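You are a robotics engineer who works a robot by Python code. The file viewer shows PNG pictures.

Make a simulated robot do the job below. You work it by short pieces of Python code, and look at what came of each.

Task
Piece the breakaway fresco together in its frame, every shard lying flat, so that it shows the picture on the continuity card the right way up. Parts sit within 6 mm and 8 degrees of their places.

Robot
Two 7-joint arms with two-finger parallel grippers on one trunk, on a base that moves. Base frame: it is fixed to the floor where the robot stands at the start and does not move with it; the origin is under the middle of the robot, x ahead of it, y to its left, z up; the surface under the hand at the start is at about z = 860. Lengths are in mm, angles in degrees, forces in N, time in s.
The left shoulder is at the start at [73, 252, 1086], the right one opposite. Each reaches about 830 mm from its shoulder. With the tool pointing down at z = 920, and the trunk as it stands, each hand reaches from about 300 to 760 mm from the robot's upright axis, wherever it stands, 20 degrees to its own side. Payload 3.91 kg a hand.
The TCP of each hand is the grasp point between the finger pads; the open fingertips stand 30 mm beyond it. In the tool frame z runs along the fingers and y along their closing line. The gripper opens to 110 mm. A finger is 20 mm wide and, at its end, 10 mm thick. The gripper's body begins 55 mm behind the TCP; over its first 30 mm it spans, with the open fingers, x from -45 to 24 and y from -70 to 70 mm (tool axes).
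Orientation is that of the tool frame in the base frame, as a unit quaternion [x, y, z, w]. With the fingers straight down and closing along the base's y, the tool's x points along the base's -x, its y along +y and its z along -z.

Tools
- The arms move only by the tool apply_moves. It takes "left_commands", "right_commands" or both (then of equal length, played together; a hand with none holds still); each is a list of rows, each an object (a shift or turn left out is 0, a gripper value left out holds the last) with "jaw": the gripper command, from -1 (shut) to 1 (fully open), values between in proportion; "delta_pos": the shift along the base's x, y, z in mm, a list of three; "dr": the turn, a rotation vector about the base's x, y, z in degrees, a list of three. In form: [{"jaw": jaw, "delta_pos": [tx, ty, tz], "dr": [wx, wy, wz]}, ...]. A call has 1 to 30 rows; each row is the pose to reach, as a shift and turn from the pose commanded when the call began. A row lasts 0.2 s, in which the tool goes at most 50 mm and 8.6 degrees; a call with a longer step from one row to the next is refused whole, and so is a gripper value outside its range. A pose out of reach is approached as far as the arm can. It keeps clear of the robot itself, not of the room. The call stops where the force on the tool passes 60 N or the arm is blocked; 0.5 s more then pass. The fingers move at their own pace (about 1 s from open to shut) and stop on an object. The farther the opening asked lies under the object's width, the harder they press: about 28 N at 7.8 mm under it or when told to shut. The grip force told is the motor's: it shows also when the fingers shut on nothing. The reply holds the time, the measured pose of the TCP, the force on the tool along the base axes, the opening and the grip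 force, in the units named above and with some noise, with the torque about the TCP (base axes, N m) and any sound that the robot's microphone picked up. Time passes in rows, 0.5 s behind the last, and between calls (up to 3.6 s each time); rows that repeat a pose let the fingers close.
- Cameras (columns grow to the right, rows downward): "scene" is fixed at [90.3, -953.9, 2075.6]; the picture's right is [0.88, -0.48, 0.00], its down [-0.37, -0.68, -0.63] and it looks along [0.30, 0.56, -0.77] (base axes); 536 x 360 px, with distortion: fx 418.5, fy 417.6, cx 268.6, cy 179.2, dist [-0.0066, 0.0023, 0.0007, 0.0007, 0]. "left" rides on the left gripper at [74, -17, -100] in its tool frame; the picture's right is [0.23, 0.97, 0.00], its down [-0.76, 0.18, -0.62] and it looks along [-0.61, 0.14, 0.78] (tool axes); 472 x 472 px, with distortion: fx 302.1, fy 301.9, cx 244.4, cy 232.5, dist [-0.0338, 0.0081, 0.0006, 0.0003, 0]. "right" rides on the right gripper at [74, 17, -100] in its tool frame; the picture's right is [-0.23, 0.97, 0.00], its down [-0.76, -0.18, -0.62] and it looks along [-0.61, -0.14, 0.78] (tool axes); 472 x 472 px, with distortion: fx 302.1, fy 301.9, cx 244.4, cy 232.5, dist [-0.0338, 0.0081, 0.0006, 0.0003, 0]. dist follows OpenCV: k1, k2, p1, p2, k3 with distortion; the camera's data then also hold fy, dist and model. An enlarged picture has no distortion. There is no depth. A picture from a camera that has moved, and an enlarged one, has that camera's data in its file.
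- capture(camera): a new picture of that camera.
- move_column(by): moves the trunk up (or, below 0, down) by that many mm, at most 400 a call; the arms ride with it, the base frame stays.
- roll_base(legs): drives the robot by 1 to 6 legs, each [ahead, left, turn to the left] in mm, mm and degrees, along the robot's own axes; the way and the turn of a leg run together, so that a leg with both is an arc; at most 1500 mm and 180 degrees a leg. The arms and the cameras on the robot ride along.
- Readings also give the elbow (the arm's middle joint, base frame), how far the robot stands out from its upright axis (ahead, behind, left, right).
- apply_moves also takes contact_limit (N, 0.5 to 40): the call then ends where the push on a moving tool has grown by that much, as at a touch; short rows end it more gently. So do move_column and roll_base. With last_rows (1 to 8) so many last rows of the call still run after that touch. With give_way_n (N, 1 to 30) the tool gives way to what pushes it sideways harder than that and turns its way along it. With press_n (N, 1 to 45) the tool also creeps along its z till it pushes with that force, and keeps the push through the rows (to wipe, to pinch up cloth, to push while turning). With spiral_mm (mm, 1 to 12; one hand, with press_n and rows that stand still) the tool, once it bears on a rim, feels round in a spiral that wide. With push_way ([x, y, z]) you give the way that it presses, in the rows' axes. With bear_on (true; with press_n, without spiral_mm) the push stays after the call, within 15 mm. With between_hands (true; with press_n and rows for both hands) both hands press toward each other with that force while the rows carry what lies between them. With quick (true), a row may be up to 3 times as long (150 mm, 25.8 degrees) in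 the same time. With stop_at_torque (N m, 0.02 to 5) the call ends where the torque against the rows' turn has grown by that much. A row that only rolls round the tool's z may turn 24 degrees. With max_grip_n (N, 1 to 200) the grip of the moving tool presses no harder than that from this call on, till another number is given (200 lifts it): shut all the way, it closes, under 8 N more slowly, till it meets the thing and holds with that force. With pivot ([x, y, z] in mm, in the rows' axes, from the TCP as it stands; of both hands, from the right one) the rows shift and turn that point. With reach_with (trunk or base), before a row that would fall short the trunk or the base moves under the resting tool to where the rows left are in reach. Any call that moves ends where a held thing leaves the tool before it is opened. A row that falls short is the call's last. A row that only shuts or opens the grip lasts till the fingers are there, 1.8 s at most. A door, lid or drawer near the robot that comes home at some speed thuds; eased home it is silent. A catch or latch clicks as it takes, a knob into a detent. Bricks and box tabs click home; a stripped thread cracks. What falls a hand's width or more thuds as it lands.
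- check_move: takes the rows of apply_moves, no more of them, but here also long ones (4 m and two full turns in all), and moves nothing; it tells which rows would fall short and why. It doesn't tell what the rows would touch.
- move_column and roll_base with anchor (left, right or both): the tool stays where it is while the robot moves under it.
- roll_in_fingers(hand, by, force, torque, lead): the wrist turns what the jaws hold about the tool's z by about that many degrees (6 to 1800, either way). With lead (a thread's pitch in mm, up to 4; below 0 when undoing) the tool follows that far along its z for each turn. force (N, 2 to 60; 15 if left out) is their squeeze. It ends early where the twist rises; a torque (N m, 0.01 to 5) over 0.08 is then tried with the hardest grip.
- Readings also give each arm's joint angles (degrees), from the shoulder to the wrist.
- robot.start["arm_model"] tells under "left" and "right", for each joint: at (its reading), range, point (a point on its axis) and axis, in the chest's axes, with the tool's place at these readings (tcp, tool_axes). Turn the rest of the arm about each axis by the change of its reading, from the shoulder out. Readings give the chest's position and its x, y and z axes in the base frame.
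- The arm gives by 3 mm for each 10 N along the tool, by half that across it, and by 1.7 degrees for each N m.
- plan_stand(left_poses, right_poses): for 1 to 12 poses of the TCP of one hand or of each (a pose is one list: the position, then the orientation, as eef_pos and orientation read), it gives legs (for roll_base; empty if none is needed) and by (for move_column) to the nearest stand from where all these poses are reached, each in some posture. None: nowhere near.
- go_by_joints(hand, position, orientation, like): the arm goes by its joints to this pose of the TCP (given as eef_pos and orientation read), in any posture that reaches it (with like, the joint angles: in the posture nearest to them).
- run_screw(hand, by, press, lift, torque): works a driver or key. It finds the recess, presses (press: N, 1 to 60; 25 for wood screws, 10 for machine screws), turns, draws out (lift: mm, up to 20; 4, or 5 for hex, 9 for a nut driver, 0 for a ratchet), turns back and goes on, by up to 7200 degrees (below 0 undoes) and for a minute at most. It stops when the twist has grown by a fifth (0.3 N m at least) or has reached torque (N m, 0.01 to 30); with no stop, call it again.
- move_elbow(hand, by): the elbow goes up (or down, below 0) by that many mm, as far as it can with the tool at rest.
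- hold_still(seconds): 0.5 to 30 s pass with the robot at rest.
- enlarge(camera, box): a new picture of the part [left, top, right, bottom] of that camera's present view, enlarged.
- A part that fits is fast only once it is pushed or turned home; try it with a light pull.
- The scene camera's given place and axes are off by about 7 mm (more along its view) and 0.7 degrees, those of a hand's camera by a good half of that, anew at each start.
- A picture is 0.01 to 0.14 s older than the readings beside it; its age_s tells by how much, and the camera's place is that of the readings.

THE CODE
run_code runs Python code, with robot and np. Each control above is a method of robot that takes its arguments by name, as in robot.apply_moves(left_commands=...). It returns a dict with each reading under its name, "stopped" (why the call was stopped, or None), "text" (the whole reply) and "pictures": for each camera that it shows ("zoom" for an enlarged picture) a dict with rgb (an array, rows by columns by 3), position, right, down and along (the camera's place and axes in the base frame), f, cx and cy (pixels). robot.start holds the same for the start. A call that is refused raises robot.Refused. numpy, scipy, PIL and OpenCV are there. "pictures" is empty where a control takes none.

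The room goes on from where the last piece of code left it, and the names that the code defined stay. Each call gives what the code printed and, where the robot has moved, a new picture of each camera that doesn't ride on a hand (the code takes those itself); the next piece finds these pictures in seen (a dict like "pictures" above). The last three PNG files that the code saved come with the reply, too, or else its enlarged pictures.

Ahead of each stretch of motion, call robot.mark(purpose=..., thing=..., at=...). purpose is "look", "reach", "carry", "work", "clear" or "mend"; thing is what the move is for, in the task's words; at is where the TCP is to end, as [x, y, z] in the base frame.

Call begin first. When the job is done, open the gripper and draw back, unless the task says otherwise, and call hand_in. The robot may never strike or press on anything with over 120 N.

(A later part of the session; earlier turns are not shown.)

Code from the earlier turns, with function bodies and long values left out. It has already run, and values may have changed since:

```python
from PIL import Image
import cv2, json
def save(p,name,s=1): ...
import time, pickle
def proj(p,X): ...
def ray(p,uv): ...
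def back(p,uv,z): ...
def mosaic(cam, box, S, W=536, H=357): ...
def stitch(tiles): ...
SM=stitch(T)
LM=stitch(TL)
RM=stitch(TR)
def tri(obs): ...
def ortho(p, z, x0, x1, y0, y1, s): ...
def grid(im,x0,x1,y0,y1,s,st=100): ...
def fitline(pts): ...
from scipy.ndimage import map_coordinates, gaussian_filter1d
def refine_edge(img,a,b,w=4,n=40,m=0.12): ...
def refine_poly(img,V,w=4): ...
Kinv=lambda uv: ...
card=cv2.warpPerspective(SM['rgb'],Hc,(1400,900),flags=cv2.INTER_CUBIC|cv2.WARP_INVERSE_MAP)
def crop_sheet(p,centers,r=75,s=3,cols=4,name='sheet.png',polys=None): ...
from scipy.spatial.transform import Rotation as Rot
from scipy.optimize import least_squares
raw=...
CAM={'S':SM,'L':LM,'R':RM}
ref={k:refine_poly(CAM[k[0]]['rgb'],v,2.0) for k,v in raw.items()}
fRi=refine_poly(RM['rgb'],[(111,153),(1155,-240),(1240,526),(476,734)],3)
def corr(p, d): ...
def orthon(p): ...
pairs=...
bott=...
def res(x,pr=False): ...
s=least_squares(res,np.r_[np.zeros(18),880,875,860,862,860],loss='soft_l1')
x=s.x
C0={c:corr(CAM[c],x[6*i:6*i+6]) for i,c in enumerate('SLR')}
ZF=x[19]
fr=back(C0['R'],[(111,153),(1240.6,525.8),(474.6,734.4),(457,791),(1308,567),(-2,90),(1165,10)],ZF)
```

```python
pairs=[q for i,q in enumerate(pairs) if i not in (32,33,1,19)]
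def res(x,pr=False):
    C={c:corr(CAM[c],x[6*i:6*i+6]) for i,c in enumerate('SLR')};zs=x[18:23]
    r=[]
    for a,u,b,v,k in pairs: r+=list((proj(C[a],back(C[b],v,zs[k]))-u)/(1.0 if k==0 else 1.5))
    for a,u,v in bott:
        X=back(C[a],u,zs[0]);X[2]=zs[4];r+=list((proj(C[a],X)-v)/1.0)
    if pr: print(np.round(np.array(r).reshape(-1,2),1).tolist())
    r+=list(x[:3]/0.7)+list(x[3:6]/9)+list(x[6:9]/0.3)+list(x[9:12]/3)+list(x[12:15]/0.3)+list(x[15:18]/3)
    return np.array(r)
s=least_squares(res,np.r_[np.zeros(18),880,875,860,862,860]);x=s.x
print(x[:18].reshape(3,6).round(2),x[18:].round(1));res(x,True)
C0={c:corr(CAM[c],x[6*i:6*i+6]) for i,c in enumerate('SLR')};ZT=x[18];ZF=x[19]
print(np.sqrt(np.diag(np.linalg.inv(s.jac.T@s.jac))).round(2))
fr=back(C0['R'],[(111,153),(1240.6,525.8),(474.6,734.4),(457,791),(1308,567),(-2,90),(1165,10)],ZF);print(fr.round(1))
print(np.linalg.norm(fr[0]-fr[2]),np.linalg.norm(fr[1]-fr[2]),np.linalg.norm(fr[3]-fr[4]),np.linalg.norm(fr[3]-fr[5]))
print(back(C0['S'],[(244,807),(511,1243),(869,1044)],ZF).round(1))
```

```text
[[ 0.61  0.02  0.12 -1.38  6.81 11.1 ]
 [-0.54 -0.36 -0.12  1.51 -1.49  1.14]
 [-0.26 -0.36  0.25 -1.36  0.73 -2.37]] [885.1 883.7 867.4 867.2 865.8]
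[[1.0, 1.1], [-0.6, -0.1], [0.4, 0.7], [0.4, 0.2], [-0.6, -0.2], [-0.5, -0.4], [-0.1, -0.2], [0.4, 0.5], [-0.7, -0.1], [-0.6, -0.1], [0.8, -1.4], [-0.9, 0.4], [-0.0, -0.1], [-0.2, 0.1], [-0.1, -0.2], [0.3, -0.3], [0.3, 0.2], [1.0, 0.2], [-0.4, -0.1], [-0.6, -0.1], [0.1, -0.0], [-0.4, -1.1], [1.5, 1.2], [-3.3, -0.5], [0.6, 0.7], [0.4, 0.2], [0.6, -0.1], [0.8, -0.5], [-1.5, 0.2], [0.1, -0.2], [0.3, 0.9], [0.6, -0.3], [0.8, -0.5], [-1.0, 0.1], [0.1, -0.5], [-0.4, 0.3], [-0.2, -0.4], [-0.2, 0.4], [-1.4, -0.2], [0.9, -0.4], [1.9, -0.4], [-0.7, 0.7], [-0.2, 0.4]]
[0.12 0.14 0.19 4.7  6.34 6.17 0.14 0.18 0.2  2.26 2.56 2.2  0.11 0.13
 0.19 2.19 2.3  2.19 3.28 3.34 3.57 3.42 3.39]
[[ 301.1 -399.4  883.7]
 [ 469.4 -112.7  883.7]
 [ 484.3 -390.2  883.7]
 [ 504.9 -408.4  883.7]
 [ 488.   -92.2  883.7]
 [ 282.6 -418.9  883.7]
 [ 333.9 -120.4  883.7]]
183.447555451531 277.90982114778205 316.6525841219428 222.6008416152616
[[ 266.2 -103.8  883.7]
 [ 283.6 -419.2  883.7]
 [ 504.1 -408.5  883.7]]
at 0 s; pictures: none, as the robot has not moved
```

```python
ASP=1.5174
def rot2(a):c,s=np.cos(a),np.sin(a);return np.array([[c,-s],[s,c]])
# picture coords: (p,q) mm, p=up in picture, q=left in picture (like base x,y), origin at the centre
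PW=274.;PH=PW/ASP
def pic2card(P,PW=None):
    PW=PW or globals()['PW'];PH=PW/ASP
    return np.stack([(0.5-P[...,1]/PW)*1400-0.5,(0.5-P[...,0]/PH)*900-0.5],-1)
def samp(img,uv):
    uv=uv.astype(np.float32).reshape(-1,2)
    return np.stack([map_coordinates(img[...,c],[uv[:,1],uv[:,0]],order=1,mode='nearest') for c in range(img.shape[2])],-1)
cardf=card.astype(np.float32);cardb=cv2.GaussianBlur(cardf,(0,0),3);cardbb=cv2.GaussianBlur(cardf,(0,0),9)
def inside_pts(V,step,margin):
    V=np.asarray(V);g=np.stack(np.meshgrid(np.arange(V[:,0].min(),V[:,0].max(),step),np.arange(V[:,1].min(),V[:,1].max(),step)),-1).reshape(-1,2)
    return g[sdist(V,g)<-margin]
def ccw(V):
    V=np.asarray(V,float);a=np.sum(V[:,0]*np.roll(V[:,1],-1)-V[:,1]*np.roll(V[:,0],-1));return V if a>0 else V[::-1]
def sdist(V,g):
    V=ccw(V);E=np.roll(V,-1,0)-V;N=np.stack([E[:,1],-E[:,0]],1);N/=np.linalg.norm(N,axis=1)[:,None]
    return (g@N.T-(V*N).sum(1)).max(-1)
def centroid(V):
    V=ccw(V);W=np.roll(V,-1,0);c=V[:,0]*W[:,1]-V[:,1]*W[:,0];return ((V+W)*c[:,None]).sum(0)/(3*c.sum()),c.sum()/2
def match(cam,Vpx,z,init=None):
    V=back(cam,Vpx,z)[:,:2];c,_=centroid(V)
    img=cam['rgb'].astype(np.float32)
    if init is None:
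        g=inside_pts(V,2.5,1.0);col=samp(img,proj(cam,np.c_[g,np.full(len(g),z)]));best=[]
        T=np.stack(np.meshgrid(np.arange(-80,81,3.),np.arange(-128,129,3.)),-1).reshape(-1,2)
        for a in np.radians(np.arange(0,360,5)):
            Vr=(V-c)@rot2(a).T
            ok=(np.abs(T[:,None]+Vr)<[PH/2+3,PW/2+3]).all((1,2));Tk=T[ok]
            uv=pic2card(Tk[:,None]+(g-c)@rot2(a).T);u=np.clip(uv[...,0].round().astype(int),0,1399);v=np.clip(uv[...,1].round().astype(int),0,899)
            cc=cardb[v,u];k=(cc*col).sum((1,2))/(cc*cc).sum((1,2));k=np.clip(k,0.6,1.25)
            e=np.abs(cc*k[:,None,None]-col).mean((1,2));i=e.argmin();best.append((e[i],a,*Tk[i]))
        best.sort();x=np.r_[best[0][1:],1]
    else: x=np.r_[init[:3],1]
    g=inside_pts(V,0.6,0.9)
    uv=proj(cam,np.c_[g,np.full(len(g),z)]);ppm=np.linalg.norm(Vpx[0]-Vpx[2])/np.linalg.norm(V[0]-V[2])
    for cb,sg in((cardbb,9),(cardb,3)):
        col=samp(cv2.GaussianBlur(img,(0,0),0.4*ppm),uv) 
        def f(x):
            cc=samp(cb,pic2card(x[3]*(g-c)@rot2(x[0]).T+x[1:3]));A=np.c_[cc,np.ones(len(cc))]
            M=np.linalg.solve(A.T@A+np.diag([3e4]*3+[30]),A.T@col+np.diag([3e4]*3+[30])@np.r_[np.eye(3)*.85,np.zeros((1,3))])
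            return np.r_[(A@M-col).ravel(),(x[3]-1)*(3e4 if sg>5 else 10)]
        s=least_squares(f,x,x_scale=[0.02,0.5,0.5,0.01],loss='soft_l1',f_scale=15,diff_step=None,max_nfev=30);x=s.x
    return dict(Vw=V,c=c,x=x,err=np.abs(s.fun).mean(),Vp=x[3]*(V-c)@rot2(x[0]).T+x[1:3])
t0=time.time();MM={}
for k in ref:
    MM[k]=m=match(C0[k[0]],ref[k],ZT)
    print(k,m['c'].round(1),np.degrees(m['x'][0]).round(1),m['x'][1:3].round(1),m['x'][3].round(4),round(m['err'],1))
print(time.time()-t0)
im=card.copy()
for k,m in MM.items():
    cv2.polylines(im,[(pic2card(m['Vp'])*16).astype(np.int32)],True,(255,0,255) if k[0]=='S' else (0,0,0),1,cv2.LINE_AA,4)
    cv2.putText(im,str(k[1]),tuple(pic2card(m['x'][1:3]).astype(int).tolist()),0,1,(0,0,0),2)
Image.fromarray(im).save('lay.png')
```

```text
('S', 1) [763.5 307.3] 6.1 [-30.9 -55.3] 0.9966 3.3
('S', 2) [818.4 172.6] 169.4 [ -26.4 -114.2] 0.9886 2.3
('S', 3) [844.5 -18.3] 258.3 [65.3 49.1] 0.9925 2.7
('S', 4) [730.2  15.4] 234.6 [ 65.2 103.2] 0.9885 3.4
('S', 5) [ 679.4 -108.4] 64.8 [-61.3  -2. ] 0.9939 6.1
('S', 6) [665.4 119.4] 200.6 [-73.6 -56.6] 1.0013 2.0
('S', 11) [391.9 168.7] 337.7 [-74.2  46.8] 0.998 2.4
('S', 14) [302.6 208.9] 253.8 [  62.1 -109.7] 0.997 4.4
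('S', 15) [307.9  19.6] 232.2 [ 21.7 -61.5] 0.9995 2.7
('S', 16) [ 553.  -303.5] 154.3 [66.7 -2. ] 0.9892 3.1
('S', 17) [ 496.8 -506.4] 232.6 [ -66.8 -112.4] 0.9901 1.6
('S', 18) [ 387.5 -510.1] 11.4 [-32.7  42.8] 0.9828 2.2
('S', 19) [ 513.  -597.5] 280.7 [  12.1 -106.8] 0.9954 2.6
('L', 11) [392.2 169.6] 338.0 [-74.   46.8] 0.999 2.5
('L', 10) [495.2 142.3] 153.3 [ 8.9 60.3] 0.9885 3.0
('L', 9) [465.9 338.3] 167.1 [-11.6 -12.4] 1.0215 4.1
('L', 12) [554.5 -29.8] 265.2 [ 63.6 -48.9] 0.9923 1.4
('L', 6) [665.7 119.5] 200.7 [-73.6 -56.7] 1.0013 1.5
('L', 7) [646.3 228.6] 278.5 [ 25.  111.3] 0.9873 2.9
('L', 8) [577.5 328.2] 295.4 [-64.  102.9] 0.9873 2.2
('R', 13) [442.2 -16.9] 92.8 [-19.1 113.2] 0.9906 3.0
('R', 16) [ 552.9 -303.4] 154.5 [66.4 -1.9] 0.9833 4.1
('R', 17) [ 496.8 -506.3] 232.5 [ -67.  -112.3] 0.9922 1.8
('R', 5) [ 679.5 -108.1] 64.7 [-61.   -2.1] 0.9926 3.9
174.27849221229553
at 0 s; pictures: lay.png
```

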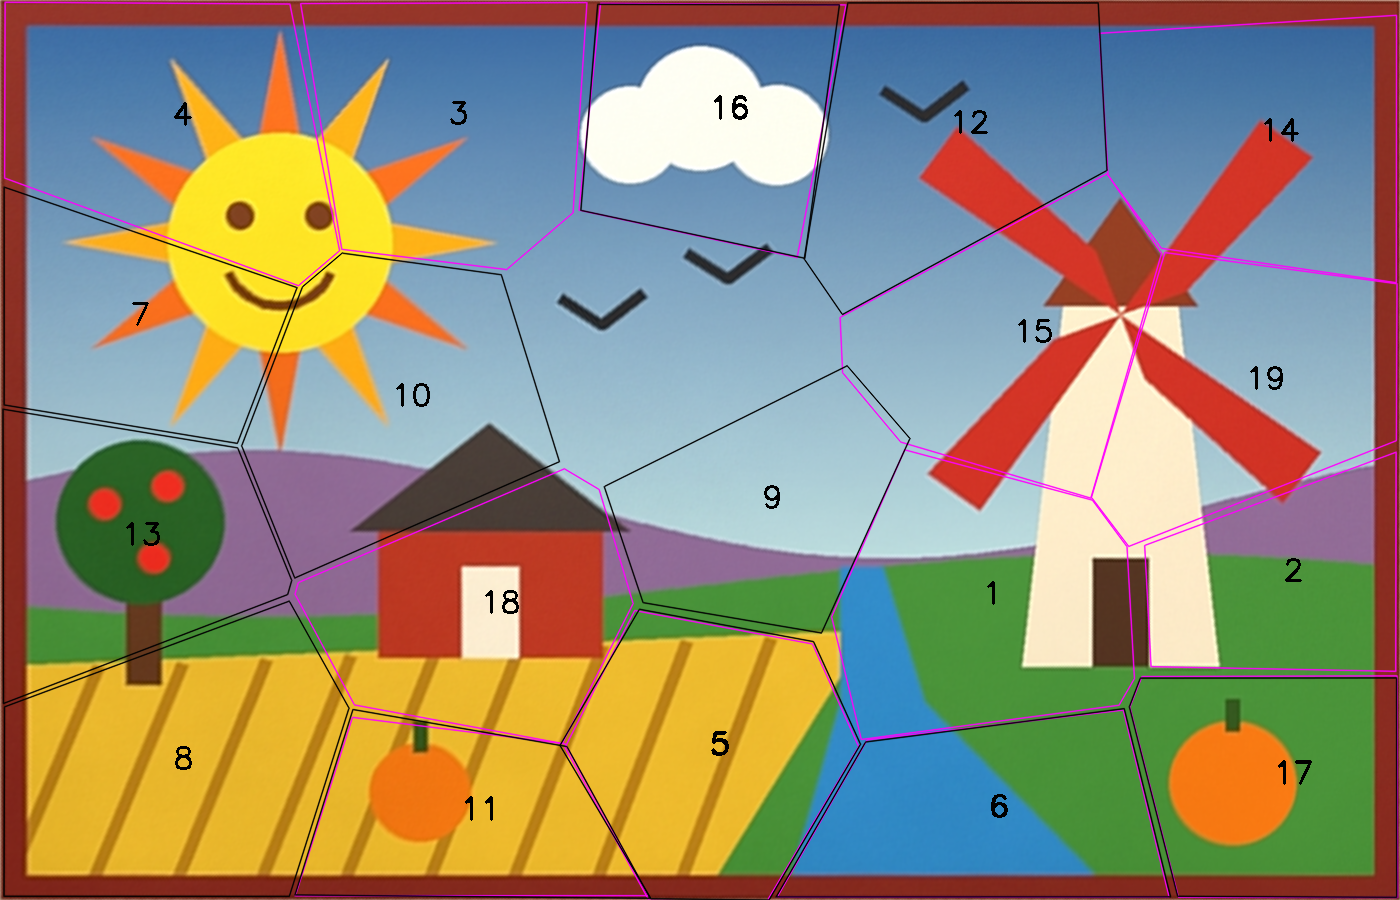

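```python
def Rdown(yaw):
    return Rot.from_euler('z',yaw,degrees=True)*Rot.from_quat([0,1,0,0])
def pose(x,y,z,yaw): return [float(x),float(y),float(z)]+Rdown(yaw).as_quat().tolist()
for nm,kw in [('L P3',dict(left_poses=[pose(845,-18,905,0)])),('R P3',dict(right_poses=[pose(845,-18,905,0)])),
  ('L P2',dict(left_poses=[pose(818,173,905,0)])),('L P2+t',dict(left_poses=[pose(818,173,905,0),pose(365,-371,905,-60)])),
  ('L P1+t',dict(left_poses=[pose(763,307,905,0),pose(358,-313,905,-60)])),
  ('R P1+t',dict(right_poses=[pose(763,307,905,0),pose(358,-313,905,0)])),
  ('R P5',dict(right_poses=[pose(679,-108,905,0)])),('R P4',dict(right_poses=[pose(730,15,905,0)])),('L P4',dict(left_poses=[pose(730,15,905,0)]))]:
    r=robot.plan_stand(**kw);print(nm,r['text'])
r=robot.check_move(right_commands=[dict(delta_pos=[845-391,-18+181,905-1159])]);print(r['text'])
r=robot.check_move(left_commands=[dict(delta_pos=[818-441,173-196,905-1123])]);print(r['text'])
r=robot.check_move(left_commands=[dict(delta_pos=[763-441,307-196,905-1123])]);print(r['text'])
z=robot.enlarge(camera='scene',box=[30,130,300,360])['pictures']['zoom'];save(z,'z.png',2)
```

```text
L P3 legs: [[75.0, -150.0, 0.0], [0.0, 0.0, -30.0]]
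by: 0.0
R P3 legs: [[75.0, 75.0, 0.0], [0.0, 0.0, 30.0]]
by: 0.0
L P2 legs: [[75.0, -150.0, 0.0], [0.0, 0.0, -30.0]]
by: 0.0
L P2+t legs: [[75.0, -150.0, 0.0], [0.0, 0.0, -30.0]]
by: 0.0
L P1+t legs: [[75.0, -75.0, 0.0], [0.0, 0.0, -15.0]]
by: 0.0
R P1+t legs: [[0.0, 150.0, 0.0], [0.0, 0.0, 60.0]]
by: 0.0
R P5 legs: [[75.0, 0.0, 0.0], [0.0, 0.0, 15.0]]
by: 0.0
R P4 legs: [[75.0, 0.0, 0.0], [0.0, 0.0, 30.0]]
by: 0.0
L P4 legs: [[150.0, -150.0, 0.0]]
by: 0.0
right hand would fall short: row 1 (row 1: the arm is stretched; short by 194.0 mm and 0.0 degrees; no clear posture reaches the last pose from here; it does with the base 300.0 mm ahead and 0.0 to the left; with reach_with the robot looks for a place from which the rows are in reach)
left hand would fall short: row 1 (row 1: the arm is stretched; short by 124.0 mm and 0.0 degrees; no clear posture reaches the last pose from here; it does with the base 200.0 mm ahead and 0.0 to the left; with reach_with the robot looks for a place from which the rows are in reach)
left hand would fall short: row 1 (row 1: the arm is stretched; short by 62.0 mm and 0.0 degrees; no clear posture reaches the last pose from here; it does with the base 100.0 mm ahead and 0.0 to the left; it does with the tool turned by [0.0, -30.0, 0.0] degrees about the base axes; with reach_with the robot looks for a place from which the rows are in reach)
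at 0 s; pictures: scene, z.png
```

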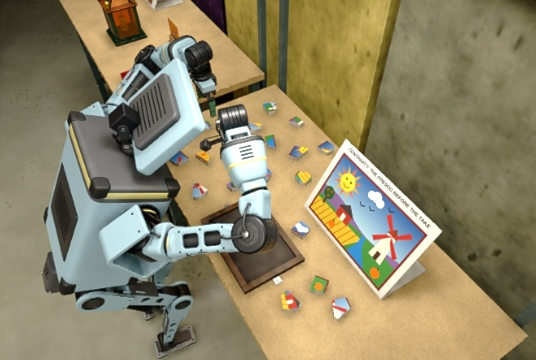

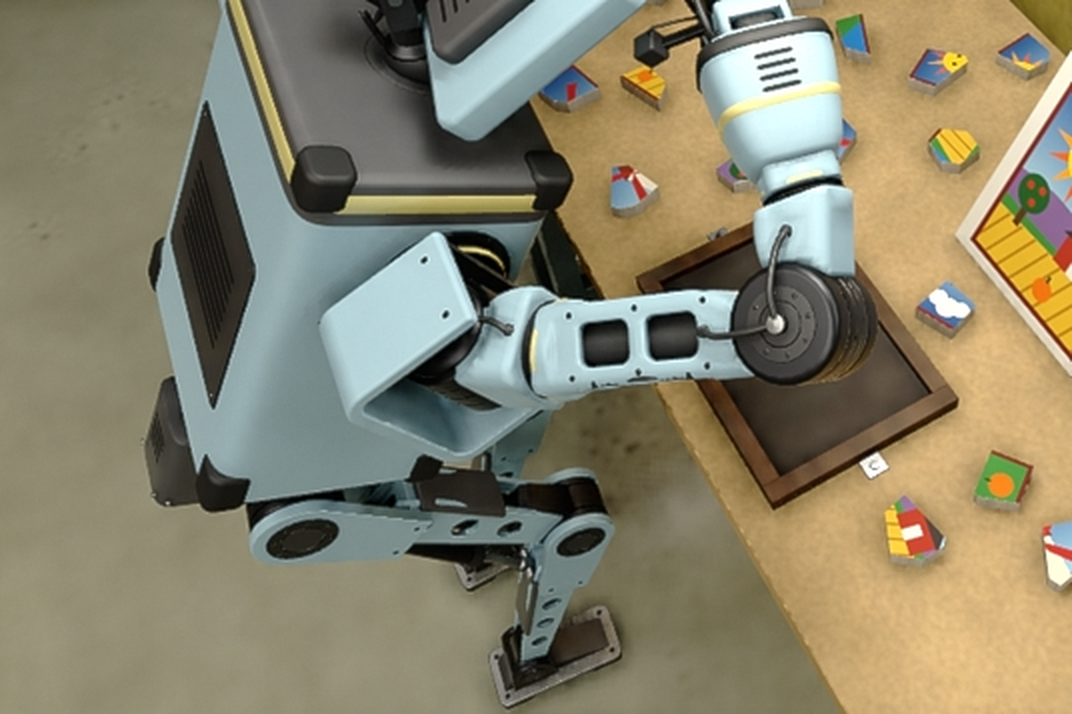

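```python
st=robot.start
def TCP(r,h): 
    T=np.eye(4);T[:3,:3]=Rot.from_quat(r[h+'_orientation']).as_matrix();T[:3,3]=r[h+'_eef_pos'];return T
def camT(p):
    T=np.eye(4);T[:3,:3]=np.stack([p['right'],p['down'],p['along']],1);T[:3,3]=p['position'];return T
for h,p,pts in(('left',LM,[(552,590),(551,732),(1438,783),(1371,897)]),('right',RM,[(553,782),(615,898),(1459,597),(1455,745)])):
    T=TCP(st,h);X=np.linalg.inv(T)@camT(p);print(h,X.round(4))
    for i,uv in enumerate(pts):
        d=T[:3,:3].T@ray(p,uv);o=X[:3,3];y=-54.9 if i<2 else 54.9
        print((o+d*(y-o[1])/d[1]).round(1))
crop_sheet(LM,[(540,660),(1420,840)],140,3,2,'a.png');crop_sheet(RM,[(560,840),(1480,670)],140,3,2,'b.png')
print('table edge',back(C0['S'],[(545,1470),(290,1030),(85,680),(40,470)],866).round(0))
print('far',back(C0['S'],[(697,2),(1075,378),(1738,1038),(340,130)],866).round(0))
zc0=corr(z,x[:6])
for yy in(-140,-170):
  for uv in[(325,175),(550,178),(222,485),(428,470),(580,540),(612,520),(300,538),(620,640),(500,700)]:
    d=ray(zc0,np.array(uv)/2);print(yy,uv,(zc0['position']+d*(yy-zc0['position'][1])/d[1]).round(0))
```

```text
left [[ 2.269000e-01 -7.631000e-01 -6.052000e-01  7.253450e+01]
 [ 9.739000e-01  1.778000e-01  1.409000e-01 -1.825240e+01]
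 [ 1.000000e-04 -6.214000e-01  7.835000e-01 -1.012821e+02]
 [ 0.000000e+00  0.000000e+00  0.000000e+00  1.000000e+00]]
[  7.9 -54.9  32.5]
[-11.6 -54.9  32.5]
[11.8 54.9 23.4]
[-6.9 54.9 24.2]
right [[-2.26900e-01 -7.60900e-01 -6.07900e-01  7.14000e+01]
 [ 9.73900e-01 -1.76600e-01 -1.42400e-01  1.56002e+01]
 [ 1.00000e-03 -6.24300e-01  7.81200e-01 -1.00069e+02]
 [ 0.00000e+00  0.00000e+00  0.00000e+00  1.00000e+00]]
[  7.3 -54.9  28.1]
[-11.8 -54.9  28.1]
[10.3 54.9 20.7]
[-8.3 54.9 20.7]
table edge [[ 249. -525.  866.]
 [ 235. -242.  866.]
 [ 219.   43.  866.]
 [ 253.  222.  866.]]
far [[ 871.  447.  866.]
 [ 898.  -34.  866.]
 [ 930. -624.  866.]
 [ 564.  441.  866.]]
-140 (325, 175) [  23. -140. 1249.]
-140 (550, 178) [ 200. -140. 1139.]
-140 (222, 485) [-195. -140.  883.]
-140 (428, 470) [ -19. -140.  747.]
-140 (580, 540) [ 105. -140.  419.]
-140 (612, 520) [ 153. -140.  431.]
-140 (300, 538) [-168. -140.  726.]
-140 (620, 640) [ 106. -140.   37.]
-140 (500, 700) [ -89. -140.   43.]
-170 (325, 175) [  25. -170. 1280.]
-170 (550, 178) [ 196. -170. 1175.]
-170 (222, 485) [-184. -170.  928.]
-170 (428, 470) [ -15. -170.  796.]
-170 (580, 540) [ 105. -170.  481.]
-170 (612, 520) [ 151. -170.  493.]
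-170 (300, 538) [-159. -170.  777.]
-170 (620, 640) [ 105. -170.  113.]
-170 (500, 700) [ -83. -170.  119.]
at 0 s; pictures: a.png, b.png
```

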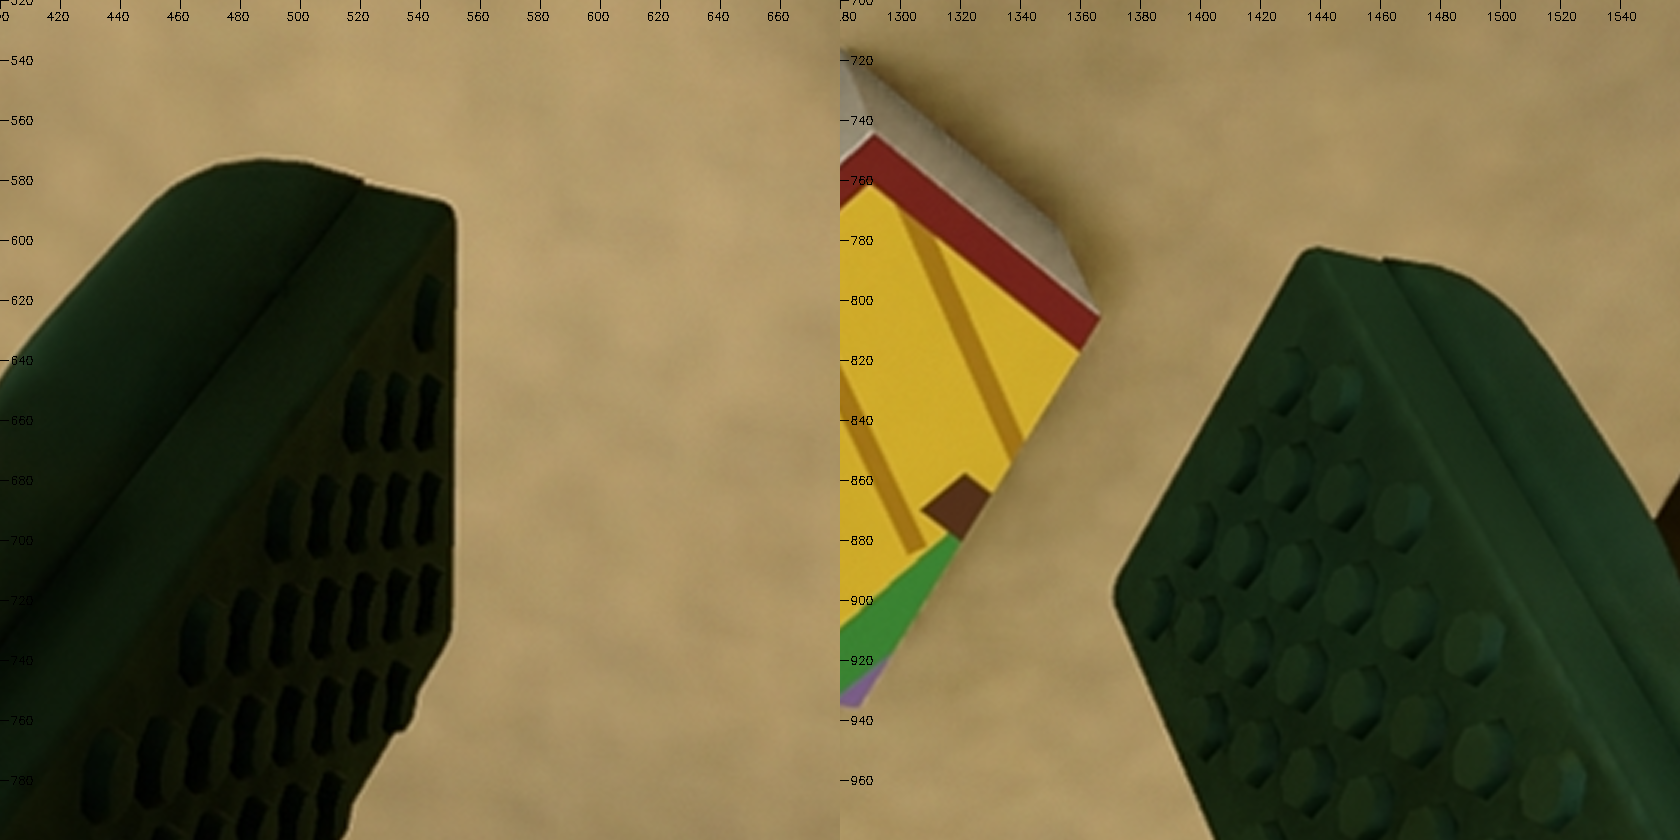

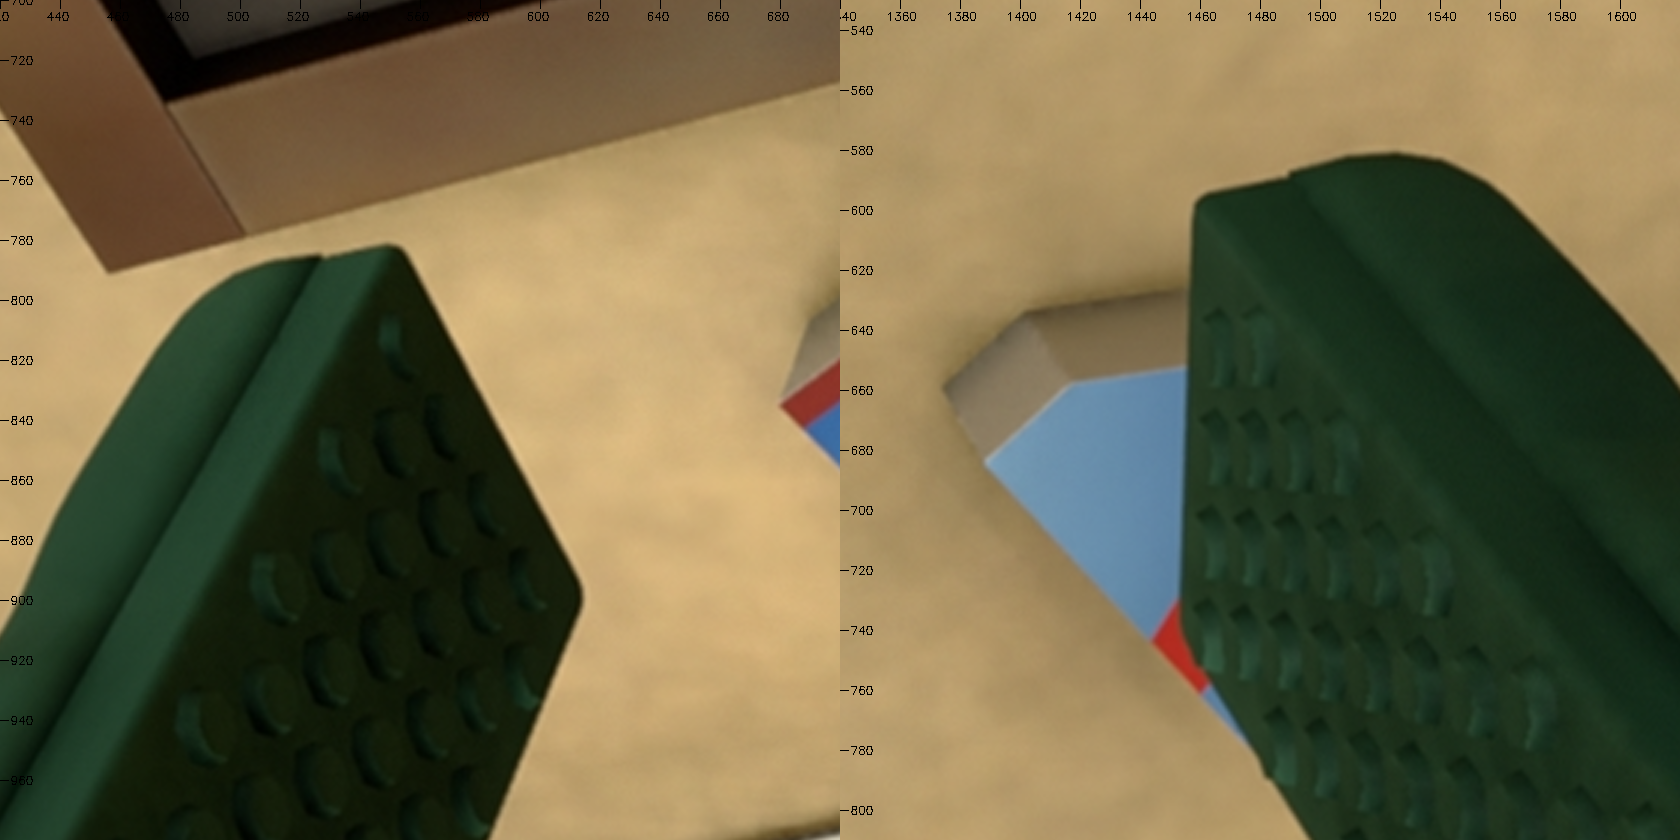

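```python
def clip(V,n,d):
    # keep n.x<=d ; V list of (pt,label of the edge starting there)
    o=[]
    for i in range(len(V)):
        (a,la),(b,lb)=V[i],V[(i+1)%len(V)];fa,fb=n[0]@a-d,n[0]@b-d
        if fa<=0:o.append((a,la))
        if fa*fb<0:
            x=a+(b-a)*fa/(fa-fb);o.append((x,n[1] if fa<0 else la))
    return o
def planes(i,seeds,g,gw,W,H):
    o={'T':(np.array([1.,0]),H/2-gw),'B':(np.array([-1.,0]),H/2-gw),'L':(np.array([0,1.]),W/2-gw),'R':(np.array([0,-1.]),W/2-gw)}
    for j in range(1,21):
        if j!=i:
            n=seeds[j-1]-seeds[i-1];n=n/np.linalg.norm(n);o[j]=(n,n@(seeds[j-1]+seeds[i-1])/2-g)
    return o
def cell(i,seeds,g,gw,W,H):
    V=[(np.array(p,float),None) for p in[(-500,-500),(500,-500),(500,500),(-500,500)]]
    for k,(n,d) in planes(i,seeds,g,gw,W,H).items():V=clip(V,(n,k),d)
    return np.array([v[0] for v in V]),[v[1] for v in V]
seed0=np.zeros((20,2))
for k,m in MM.items(): seed0[k[1]-1]=m['x'][1:3]*1.008
seed0[19]=[24,8]
keys=list(MM);eobs=[]
for ki,k in enumerate(keys):
    m=MM[k];V=ccw(m['Vw']-m['c']);Vp=V@rot2(m['x'][0]).T+m['x'][1:3]*1.008
    for e in range(len(V)):
        a,b=V[e],V[(e+1)%len(V)];l=np.linalg.norm(b-a)
        if l<9: continue
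        mid=(Vp[e]+Vp[(e+1)%len(V)])/2;d=Vp[(e+1)%len(V)]-Vp[e];n=np.array([d[1],-d[0]])/l;q=mid+n*4
        if q[0]>91:lab='T'
        elif q[0]<-91:lab='B'
        elif q[1]>138:lab='L'
        elif q[1]<-138:lab='R'
        else:
            c=[(sdist(mm['Vp']*1.008,q[None])[0],kk[1]) for kk,mm in MM.items() if kk[1]!=k[1]];c.sort();lab=c[0][1] if c[0][0]<0 else 20
        if k[1]==14 and n[0]>0.9: continue
        eobs.append((ki,k[1],lab,a+(b-a)*.15,a+(b-a)*.85))
def vres(x):
    seeds=x[:40].reshape(20,2);g,W=x[40:42];P=x[42:].reshape(-1,3);r=[];pl={i:planes(i,seeds,g,g,W,W/ASP) for i in range(1,21)}
    for ki,i,lab,a,b in eobs:
        n,d=pl[i][lab];R=rot2(P[ki,0]);r+=[(n@(R@a+P[ki,1:])-d)/0.2,(n@(R@b+P[ki,1:])-d)/0.2]
    for ki,k in enumerate(keys): r+=list((P[ki,1:]-MM[k]['x'][1:3]*W/274)/0.3)
    r+=list((seeds-seed0).ravel()/100)
    return np.array(r)
x0=np.r_[seed0.ravel(),0.5,276.2,np.ravel([np.r_[MM[k]['x'][0],MM[k]['x'][1:3]*1.008] for k in keys])]
s=least_squares(vres,x0);s=least_squares(vres,s.x,loss='soft_l1');VX=s.x
print(VX[40:42],np.sqrt(np.mean(s.fun[:2*len(eobs)]**2))*0.2)
for j,e in enumerate(eobs):
    if abs(s.fun[2*j:2*j+2]).max()>2: print(keys[e[0]],e[2],(s.fun[2*j:2*j+2]*.2).round(2))
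SEEDS=VX[:40].reshape(20,2);G,PW2=VX[40:42]
im=card.copy()
for i in range(1,21):
    V,l=cell(i,SEEDS,G,G,PW2,PW2/ASP)
    cv2.polylines(im,[(pic2card(V,PW2)*16).astype(np.int32)],True,(0,0,0),1,cv2.LINE_AA,4)
    cv2.putText(im,str(i),tuple(pic2card(centroid(V)[0],PW2).astype(int).tolist()),0,1,(0,0,0),2)
Image.fromarray(im).save('lay.png')
```

```text
[  0.65627982 277.55229791] 0.33265547210926866
('S', 1) 2 [-0.68 -0.49]
('S', 1) 9 [-0.02 -0.54]
('S', 1) 5 [-3.36  0.32]
('S', 2) 1 [-1.5  -1.57]
('S', 2) R [-0.3  -0.74]
('S', 3) 4 [-0.46  0.38]
('S', 4) 3 [ 0.09 -0.6 ]
('S', 11) 18 [ 0.21 -1.06]
('S', 15) 1 [-0.4   0.05]
('R', 16) 12 [ 0.85 -0.12]
('R', 5) 18 [-0.11  0.84]
('R', 5) 11 [ 0.89 -0.01]
at 0 s; pictures: lay.png
```

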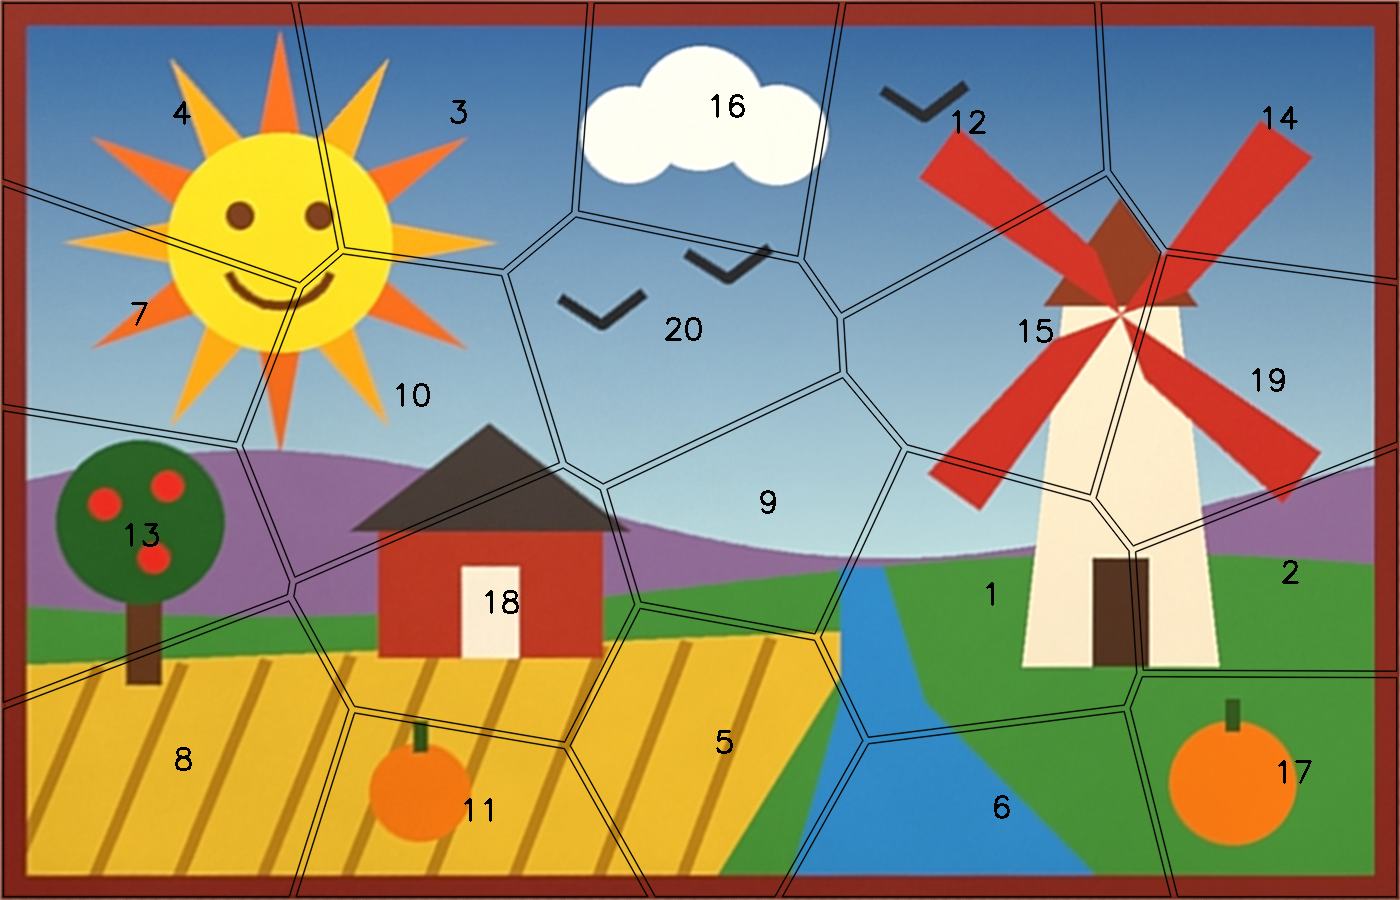

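```python
def vert_h(cam,top,bot,zt):
    X=back(cam,top,zt);zs=np.arange(zt-30,zt,0.02);P=np.c_[np.tile(X[:2],(len(zs),1)),zs];e=np.linalg.norm(proj(cam,P)-bot,axis=1);return round(zt-zs[e.argmin()],2),round(e.min(),2)
print('frame depth',vert_h(C0['R'],(475,734.3),(485,719),ZF))
CELL={i:cell(i,SEEDS,G,G,PW2,PW2/ASP) for i in range(1,21)}
CEN={i:centroid(CELL[i][0])[0] for i in CELL}
def grasps(i,hw=9.0):
    V,lab=CELL[i];c=CEN[i];out=[]
    for e in range(len(V)):
        a,b=V[e],V[(e+1)%len(V)];l=np.linalg.norm(b-a)
        if l<10: continue
        d=(b-a)/l;n=np.array([d[1],-d[0]]);best=None
        for t in np.arange(-20,20.1,0.5):
            a0,a1=max((a-c)@d,t-hw),min((b-c)@d,t+hw)
            if a1-a0<8: continue
            W=[(v-c,None) for v in V];W=clip(W,(d,0),t+hw);W=clip(W,(-d,0),-(t-hw));W=np.array([w[0] for w in W])
            h=W@n;k=h.argmin();tB=W[k]@d;w=(a-c)@n-h[k]
            near=W[h<h[k]+0.5]@d
            if abs(abs(tB-t)-hw)<1e-6:
                E=np.roll(V,-1,0)-V;N=np.stack([E[:,1],-E[:,0]],1);N/=np.linalg.norm(N,axis=1)[:,None]
                j=np.abs(((W[k]+c)-V)*N).sum(1).argmin() if False else np.abs((((W[k]+c)-V)*N).sum(1)).argmin()
                phi=np.degrees(np.arccos(np.clip(-N[j]@n,-1,1)));kind='edge%s'%lab[j]
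                mar=min(tB-a0,a1-tB)
                sc=4-0.6*phi-0.25*abs(tB)+min(mar,0)
            else:
                phi=0;kind='vert';mar=min(tB-a0,a1-tB);sc=min(mar,7)-0.35*abs(tB)
            if best is None or sc>best['sc']:
                best=dict(sc=round(sc,1),edge=lab[e],kind=kind,phi=round(phi,1),mar=round(mar,1),t=t,tB=round(tB,1),w=round(w,1),ang=np.degrees(np.arctan2(n[1],n[0])),p=c+d*t+n*((a-c)@n-w/2))
        if best: out.append(best)
    return sorted(out,key=lambda g:-g['sc'])
GR={i:grasps(i) for i in CELL}
for i in GR:
    print(i,' | '.join(f"{g['sc']} e{g['edge']} {g['kind']} phi{g['phi']} m{g['mar']} t{g['t']} tB{g['tB']} w{g['w']} a{g['ang']:.0f}" for g in GR[i][:3]))
im=card.copy()
for i in range(1,21):
    cv2.polylines(im,[(pic2card(CELL[i][0],PW2)*16).astype(np.int32)],True,(0,0,0),1,cv2.LINE_AA,4)
    cv2.putText(im,str(i),tuple(pic2card(CEN[i],PW2).astype(int).tolist()),0,1,(0,0,0),2)
    g=GR[i][0];n=np.array([np.cos(np.radians(g['ang'])),np.sin(np.radians(g['ang']))]);d=np.array([-n[1],n[0]])
    P=np.array([g['p']+n*g['w']/2*a+d*10*b for a,b in((1,1),(1,-1),(-1,-1),(-1,1))])
    cv2.polylines(im,[(pic2card(P,PW2)*16).astype(np.int32)],True,(255,0,255),1,cv2.LINE_AA,4)
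Image.fromarray(im).save('lay.png')
```

```text
frame depth (np.float64(11.26), np.float64(0.22))
1 6.2 e5 vert phi0 m7.2 t0.5 tB2.3 w62.8 a115 | 5.4 e2 vert phi0 m7.0 t-2.5 tB-4.5 w62.1 a-86 | 4.6 e9 vert phi0 m7.3 t8.5 tB6.8 w60.5 a66
2 4.8 eR vert phi0 m7.2 t8.0 tB6.2 w51.8 a-90 | 1.9 e19 vert phi0 m7.5 t-13.0 tB-14.5 w41.9 a22 | 1.8 e1 edgeR phi3.6 m-0.0 t9.0 tB-0.0 w51.4 a94
3 3.2 eT vert phi0 m7.2 t-9.0 tB-10.8 w54.1 a-0 | 2.0 e20 vert phi0 m4.4 t-2.5 tB-6.8 w67.5 a-139 | 0.4 e4 vert phi0 m8.0 t-20.0 tB-19.0 w56.4 a100
4 5.3 e3 vert phi0 m7.5 t-6.5 tB-5.0 w62.7 a-80 | 2.1 e7 vert phi0 m7.4 t12.5 tB14.1 w52.9 a160 | -2.3 eL edge3 phi10.5 m0.0 t-9.0 tB0.0 w61.7 a90
5 4.8 e9 vert phi0 m7.2 t4.5 tB6.3 w57.0 a-11 | 2.6 e6 edge18 phi2.4 m0.0 t-9.0 tB-0.0 w50.9 a-119 | 2.6 e18 edge6 phi2.4 m-0.0 t9.0 tB-0.0 w50.9 a64
6 5.0 e17 vert phi0 m7.3 t-4.0 tB-5.7 w74.8 a-76 | -0.4 eB edge1 phi7.3 m0.0 t-9.0 tB0.0 w34.3 a-180 | -0.4 e1 edgeB phi7.3 m-0.0 t9.0 tB-0.0 w34.2 a7
7 4.4 eL vert phi0 m7.4 t-9.0 tB-7.4 w58.1 a90 | 0.6 e4 vert phi0 m7.2 t20.0 tB18.2 w41.8 a-20 | -2.1 e13 edge4 phi10.2 m0.0 t9.0 tB0.0 w38.4 a171
8 6.4 e11 vert phi0 m7.2 t3.5 tB1.7 w65.4 a-107 | 2.8 e13 vert phi0 m7.1 t-10.0 tB-11.9 w56.0 a21 | -3.4 e18 vert phi0 m-1.0 t2.0 tB-6.7 w78.3 a-62
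9 6.7 e15 vert phi0 m7.2 t2.5 tB0.7 w59.8 a-51 | 6.7 e20 vert phi0 m7.3 t2.5 tB0.8 w44.4 a26 | 5.4 e18 vert phi0 m7.2 t-6.5 tB-4.7 w58.4 a106
10 6.7 e7 vert phi0 m7.4 t-2.5 tB-0.9 w60.0 a69 | 6.7 e20 vert phi0 m7.3 t2.5 tB0.8 w59.2 a-73 | 5.7 e18 vert phi0 m7.1 t5.5 tB3.6 w56.2 a-156
11 5.7 e8 vert phi0 m7.3 t2.0 tB3.7 w66.6 a73 | 0.1 e5 vert phi0 m0.8 t-6.0 tB2.1 w61.1 a-61 | -0.3 eB vert phi0 m8.1 t-20.0 tB-20.9 w37.4 a-180
12 6.1 e16 vert phi0 m7.4 t1.0 tB2.6 w55.9 a81 | 5.3 e15 vert phi0 m7.2 t-3.0 tB-4.8 w54.5 a-151 | -3.3 e14 edge16 phi12.2 m-0.0 t9.0 tB-0.0 w55.2 a-87
13 4.4 eL vert phi0 m7.3 t9.0 tB7.3 w56.8 a90 | 2.9 e8 vert phi0 m7.3 t-13.5 tB-11.8 w55.2 a-159 | 0.8 e7 vert phi0 m7.2 t16.0 tB17.8 w58.5 a-9
14 2.7 e15 vert phi0 m4.5 t-9.5 tB-5.3 w66.0 a125 | 2.1 eR edge12 phi3.2 m0.0 t-9.0 tB0.0 w57.2 a-90 | 1.7 e12 edgeR phi3.2 m-0.0 t7.5 tB-1.5 w57.3 a93
15 6.3 e12 vert phi0 m7.4 t0.5 tB2.1 w55.0 a29 | 5.3 e19 vert phi0 m7.3 t-3.0 tB-4.7 w56.8 a-106 | 4.1 e1 vert phi0 m7.1 t6.5 tB8.4 w63.2 a164
16 1.1 e3 edge12 phi4.8 m0.0 t9.0 tB0.0 w46.3 a86 | 1.1 e12 edge3 phi4.8 m-0.0 t-9.0 tB0.0 w46.3 a-99 | 0.7 eT vert phi0 m7.1 t-20.0 tB-18.1 w51.4 a-0
17 3.9 eB edge2 phi0.2 m0.0 t9.0 tB0.0 w44.6 a-180 | 3.9 e2 edgeB phi0.2 m-0.0 t-9.0 tB0.0 w44.6 a-0 | 1.3 e6 vert phi0 m6.6 t-17.5 tB-15.1 w52.8 a104
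18 5.4 e10 vert phi0 m7.1 t-2.5 tB-4.4 w51.0 a24 | 3.2 e8 vert phi0 m7.2 t-9.0 tB-10.8 w63.8 a118 | 3.2 e11 vert phi0 m7.1 t9.0 tB10.9 w54.8 a170
19 6.3 e15 vert phi0 m7.5 t3.5 tB2.0 w54.2 a74 | 5.4 e2 vert phi0 m7.1 t-6.5 tB-4.6 w52.3 a-158 | 1.3 e1 vert phi0 m1.6 t-1.5 tB0.8 w73.5 a127
20 5.3 e9 vert phi0 m7.2 t-3.0 tB-4.8 w51.2 a-154 | 5.0 e10 vert phi0 m7.3 t4.0 tB5.7 w59.8 a107 | 5.0 e16 vert phi0 m7.2 t7.5 tB5.7 w51.9 a-12
at 0 s; pictures: lay.png
```

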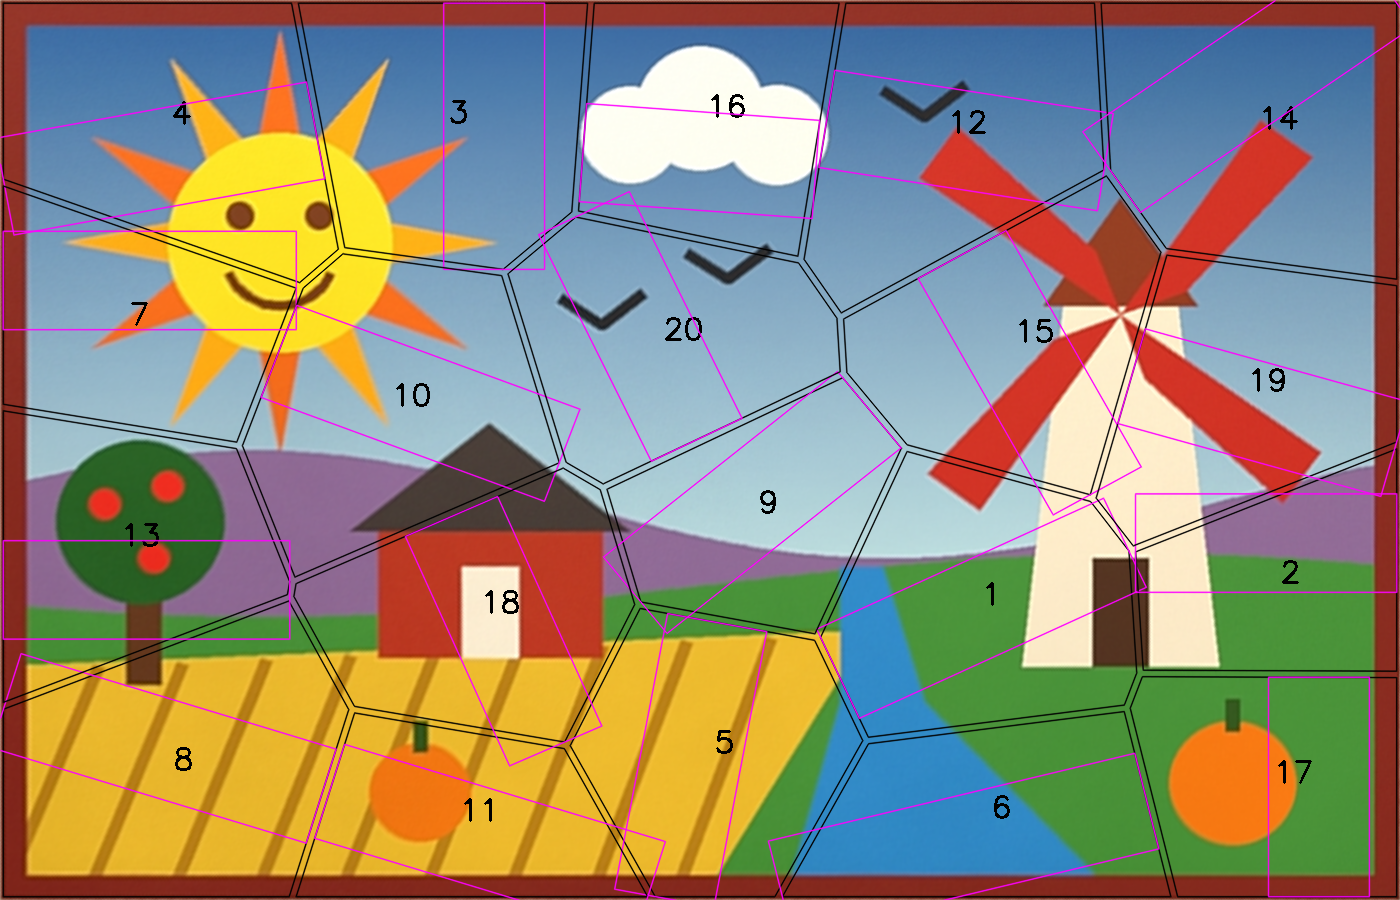

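```python
AM=st['arm_model']
def fk(h,q,chest):
    m=AM[h];R=np.eye(3);t=np.zeros(3);pts=[]
    for j in range(7):
        p=np.array(m['point'][j]);pts.append(R@p+t)
        Rj=Rot.from_rotvec(np.array(m['axis'][j])*np.radians(q[j]-m['at'][j])).as_matrix()
        t=t+R@(p-Rj@p);R=R@Rj
    Cp,CR=chest
    return Cp+CR@(R@np.array(m['tcp'])+t),CR@R@np.array(m['tool_axes']).T,Cp+np.array(pts)@CR.T
def chest_of(r): return np.array(r['chest position']),np.array(r['chest axes']).T
ch0=chest_of(st)
for h in('left','right'):
    p,R,pts=fk(h,st[h+'_joint angles'],ch0);print(p.round(1),R.round(3).tolist(),pts.round(0).tolist())
# card plane
Xc=[]
Hh=cv2.getPerspectiveTransform(np.float32([[0,0],[1,0],[1,1],[0,1]]),np.float32([Kinv(c)[:2] for c in refine_poly(SM['rgb'],[(1116,325),(1692,878),(1324,1288),(862,727)],2)]))
Rc=camT(C0['S'])[:3,:3];d=np.array([Rc@Hh@np.array([u,v,1]) for u,v in[(0,0),(1,0),(1,1),(0,1)]]);k=(866-C0['S']['position'][2])/d[3,2];print('card',(C0['S']['position']+k*d).round(0))
FR=np.array([385.2,-256.2,np.radians(3.0)])
POS={}
for ki,k in enumerate(keys):
    a,tx,ty=VX[42+3*ki:45+3*ki];m=MM[k]
    # world = rot(-a)(pic - t)+c ; store pose of the cell centroid
    POS[k[1]]=np.r_[rot2(-a)@(CEN[k[1]]-[tx,ty])+m['c'],-a]
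def target(i): return np.r_[FR[:2]+rot2(FR[2])@CEN[i],FR[2]]
def wrap(a): return (a+180)%360-180
def gpose(i,g,P):
    xy=P[:2]+rot2(P[2])@(g['p']-CEN[i]);return xy,wrap(g['ang']+np.degrees(P[2])-90)
for i in sorted(POS):
    print(i,POS[i][:2].round(0),target(i)[:2].round(0),'turn',round(wrap(np.degrees(FR[2]-POS[i][2]))),[round(gpose(i,g,POS[i])[1]) for g in GR[i][:3]])
```

```text
[ 440.5  195.3 1124.2] [[-1.0, -0.0, -0.001], [-0.0, 1.0, 0.0], [0.001, 0.0, -1.0]] [[73.0, 182.0, 1086.0], [73.0, 252.0, 1086.0], [146.0, 317.0, 1108.0], [330.0, 447.0, 1173.0], [382.0, 375.0, 1225.0], [441.0, 195.0, 1314.0], [441.0, 195.0, 1259.0]]
[ 391.6 -182.2 1159. ] [[-1.0, 0.001, -0.0], [0.001, 1.0, 0.0], [0.0, 0.0, -1.0]] [[73.0, -182.0, 1086.0], [73.0, -252.0, 1086.0], [143.0, -316.0, 1116.0], [319.0, -445.0, 1204.0], [359.0, -368.0, 1260.0], [392.0, -182.0, 1349.0], [392.0, -182.0, 1294.0]]
card [[ 768. -205. 1127.]
 [ 788. -623. 1130.]
 [ 639. -632.  870.]
 [ 619. -214.  866.]]
1 [763. 308.] [ 357. -314.] turn 9 [19, 178, -30]
2 [818. 172.] [ 364. -373.] turn 173 [10, 122, -167]
3 [844. -18.] [ 449. -203.] turn -99 [12, -128, 112]
4 [730.  15.] [ 446. -148.] turn -122 [-45, -165, 125]
5 [ 679. -108.] [ 324. -262.] turn 68 [-166, 86, -92]
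6 [666. 120.] [ 314. -318.] turn -156 [-7, -111, 77]
7 [646. 229.] [ 405. -142.] turn -79 [82, -28, 162]
8 [578. 328.] [ 315. -155.] turn -62 [-133, -4, -87]
9 [466. 338.] [ 373. -269.] turn 169 [53, 130, -150]
10 [495. 142.] [ 391. -195.] turn 156 [-174, 44, -39]
11 [392. 170.] [ 308. -213.] turn -19 [4, -130, 112]
12 [554. -30.] [ 452. -302.] turn -92 [86, -146, -82]
13 [442. -17.] [ 360. -143.] turn 96 [-93, 19, 168]
14 [301. 211.] [ 456. -363.] turn -103 [141, -74, 109]
15 [308.  20.] [ 410. -317.] turn -125 [67, -68, -158]
16 [ 553. -304.] [ 453. -254.] turn 158 [-159, 16, 115]
17 [ 497. -506.] [ 323. -373.] turn -125 [-142, 37, 141]
18 [ 388. -510.] [ 350. -215.] turn 15 [-78, 16, 68]
19 [ 513. -598.] [ 403. -364.] turn -76 [63, -169, 116]
at 0 s; pictures: none, as the robot has not moved
```

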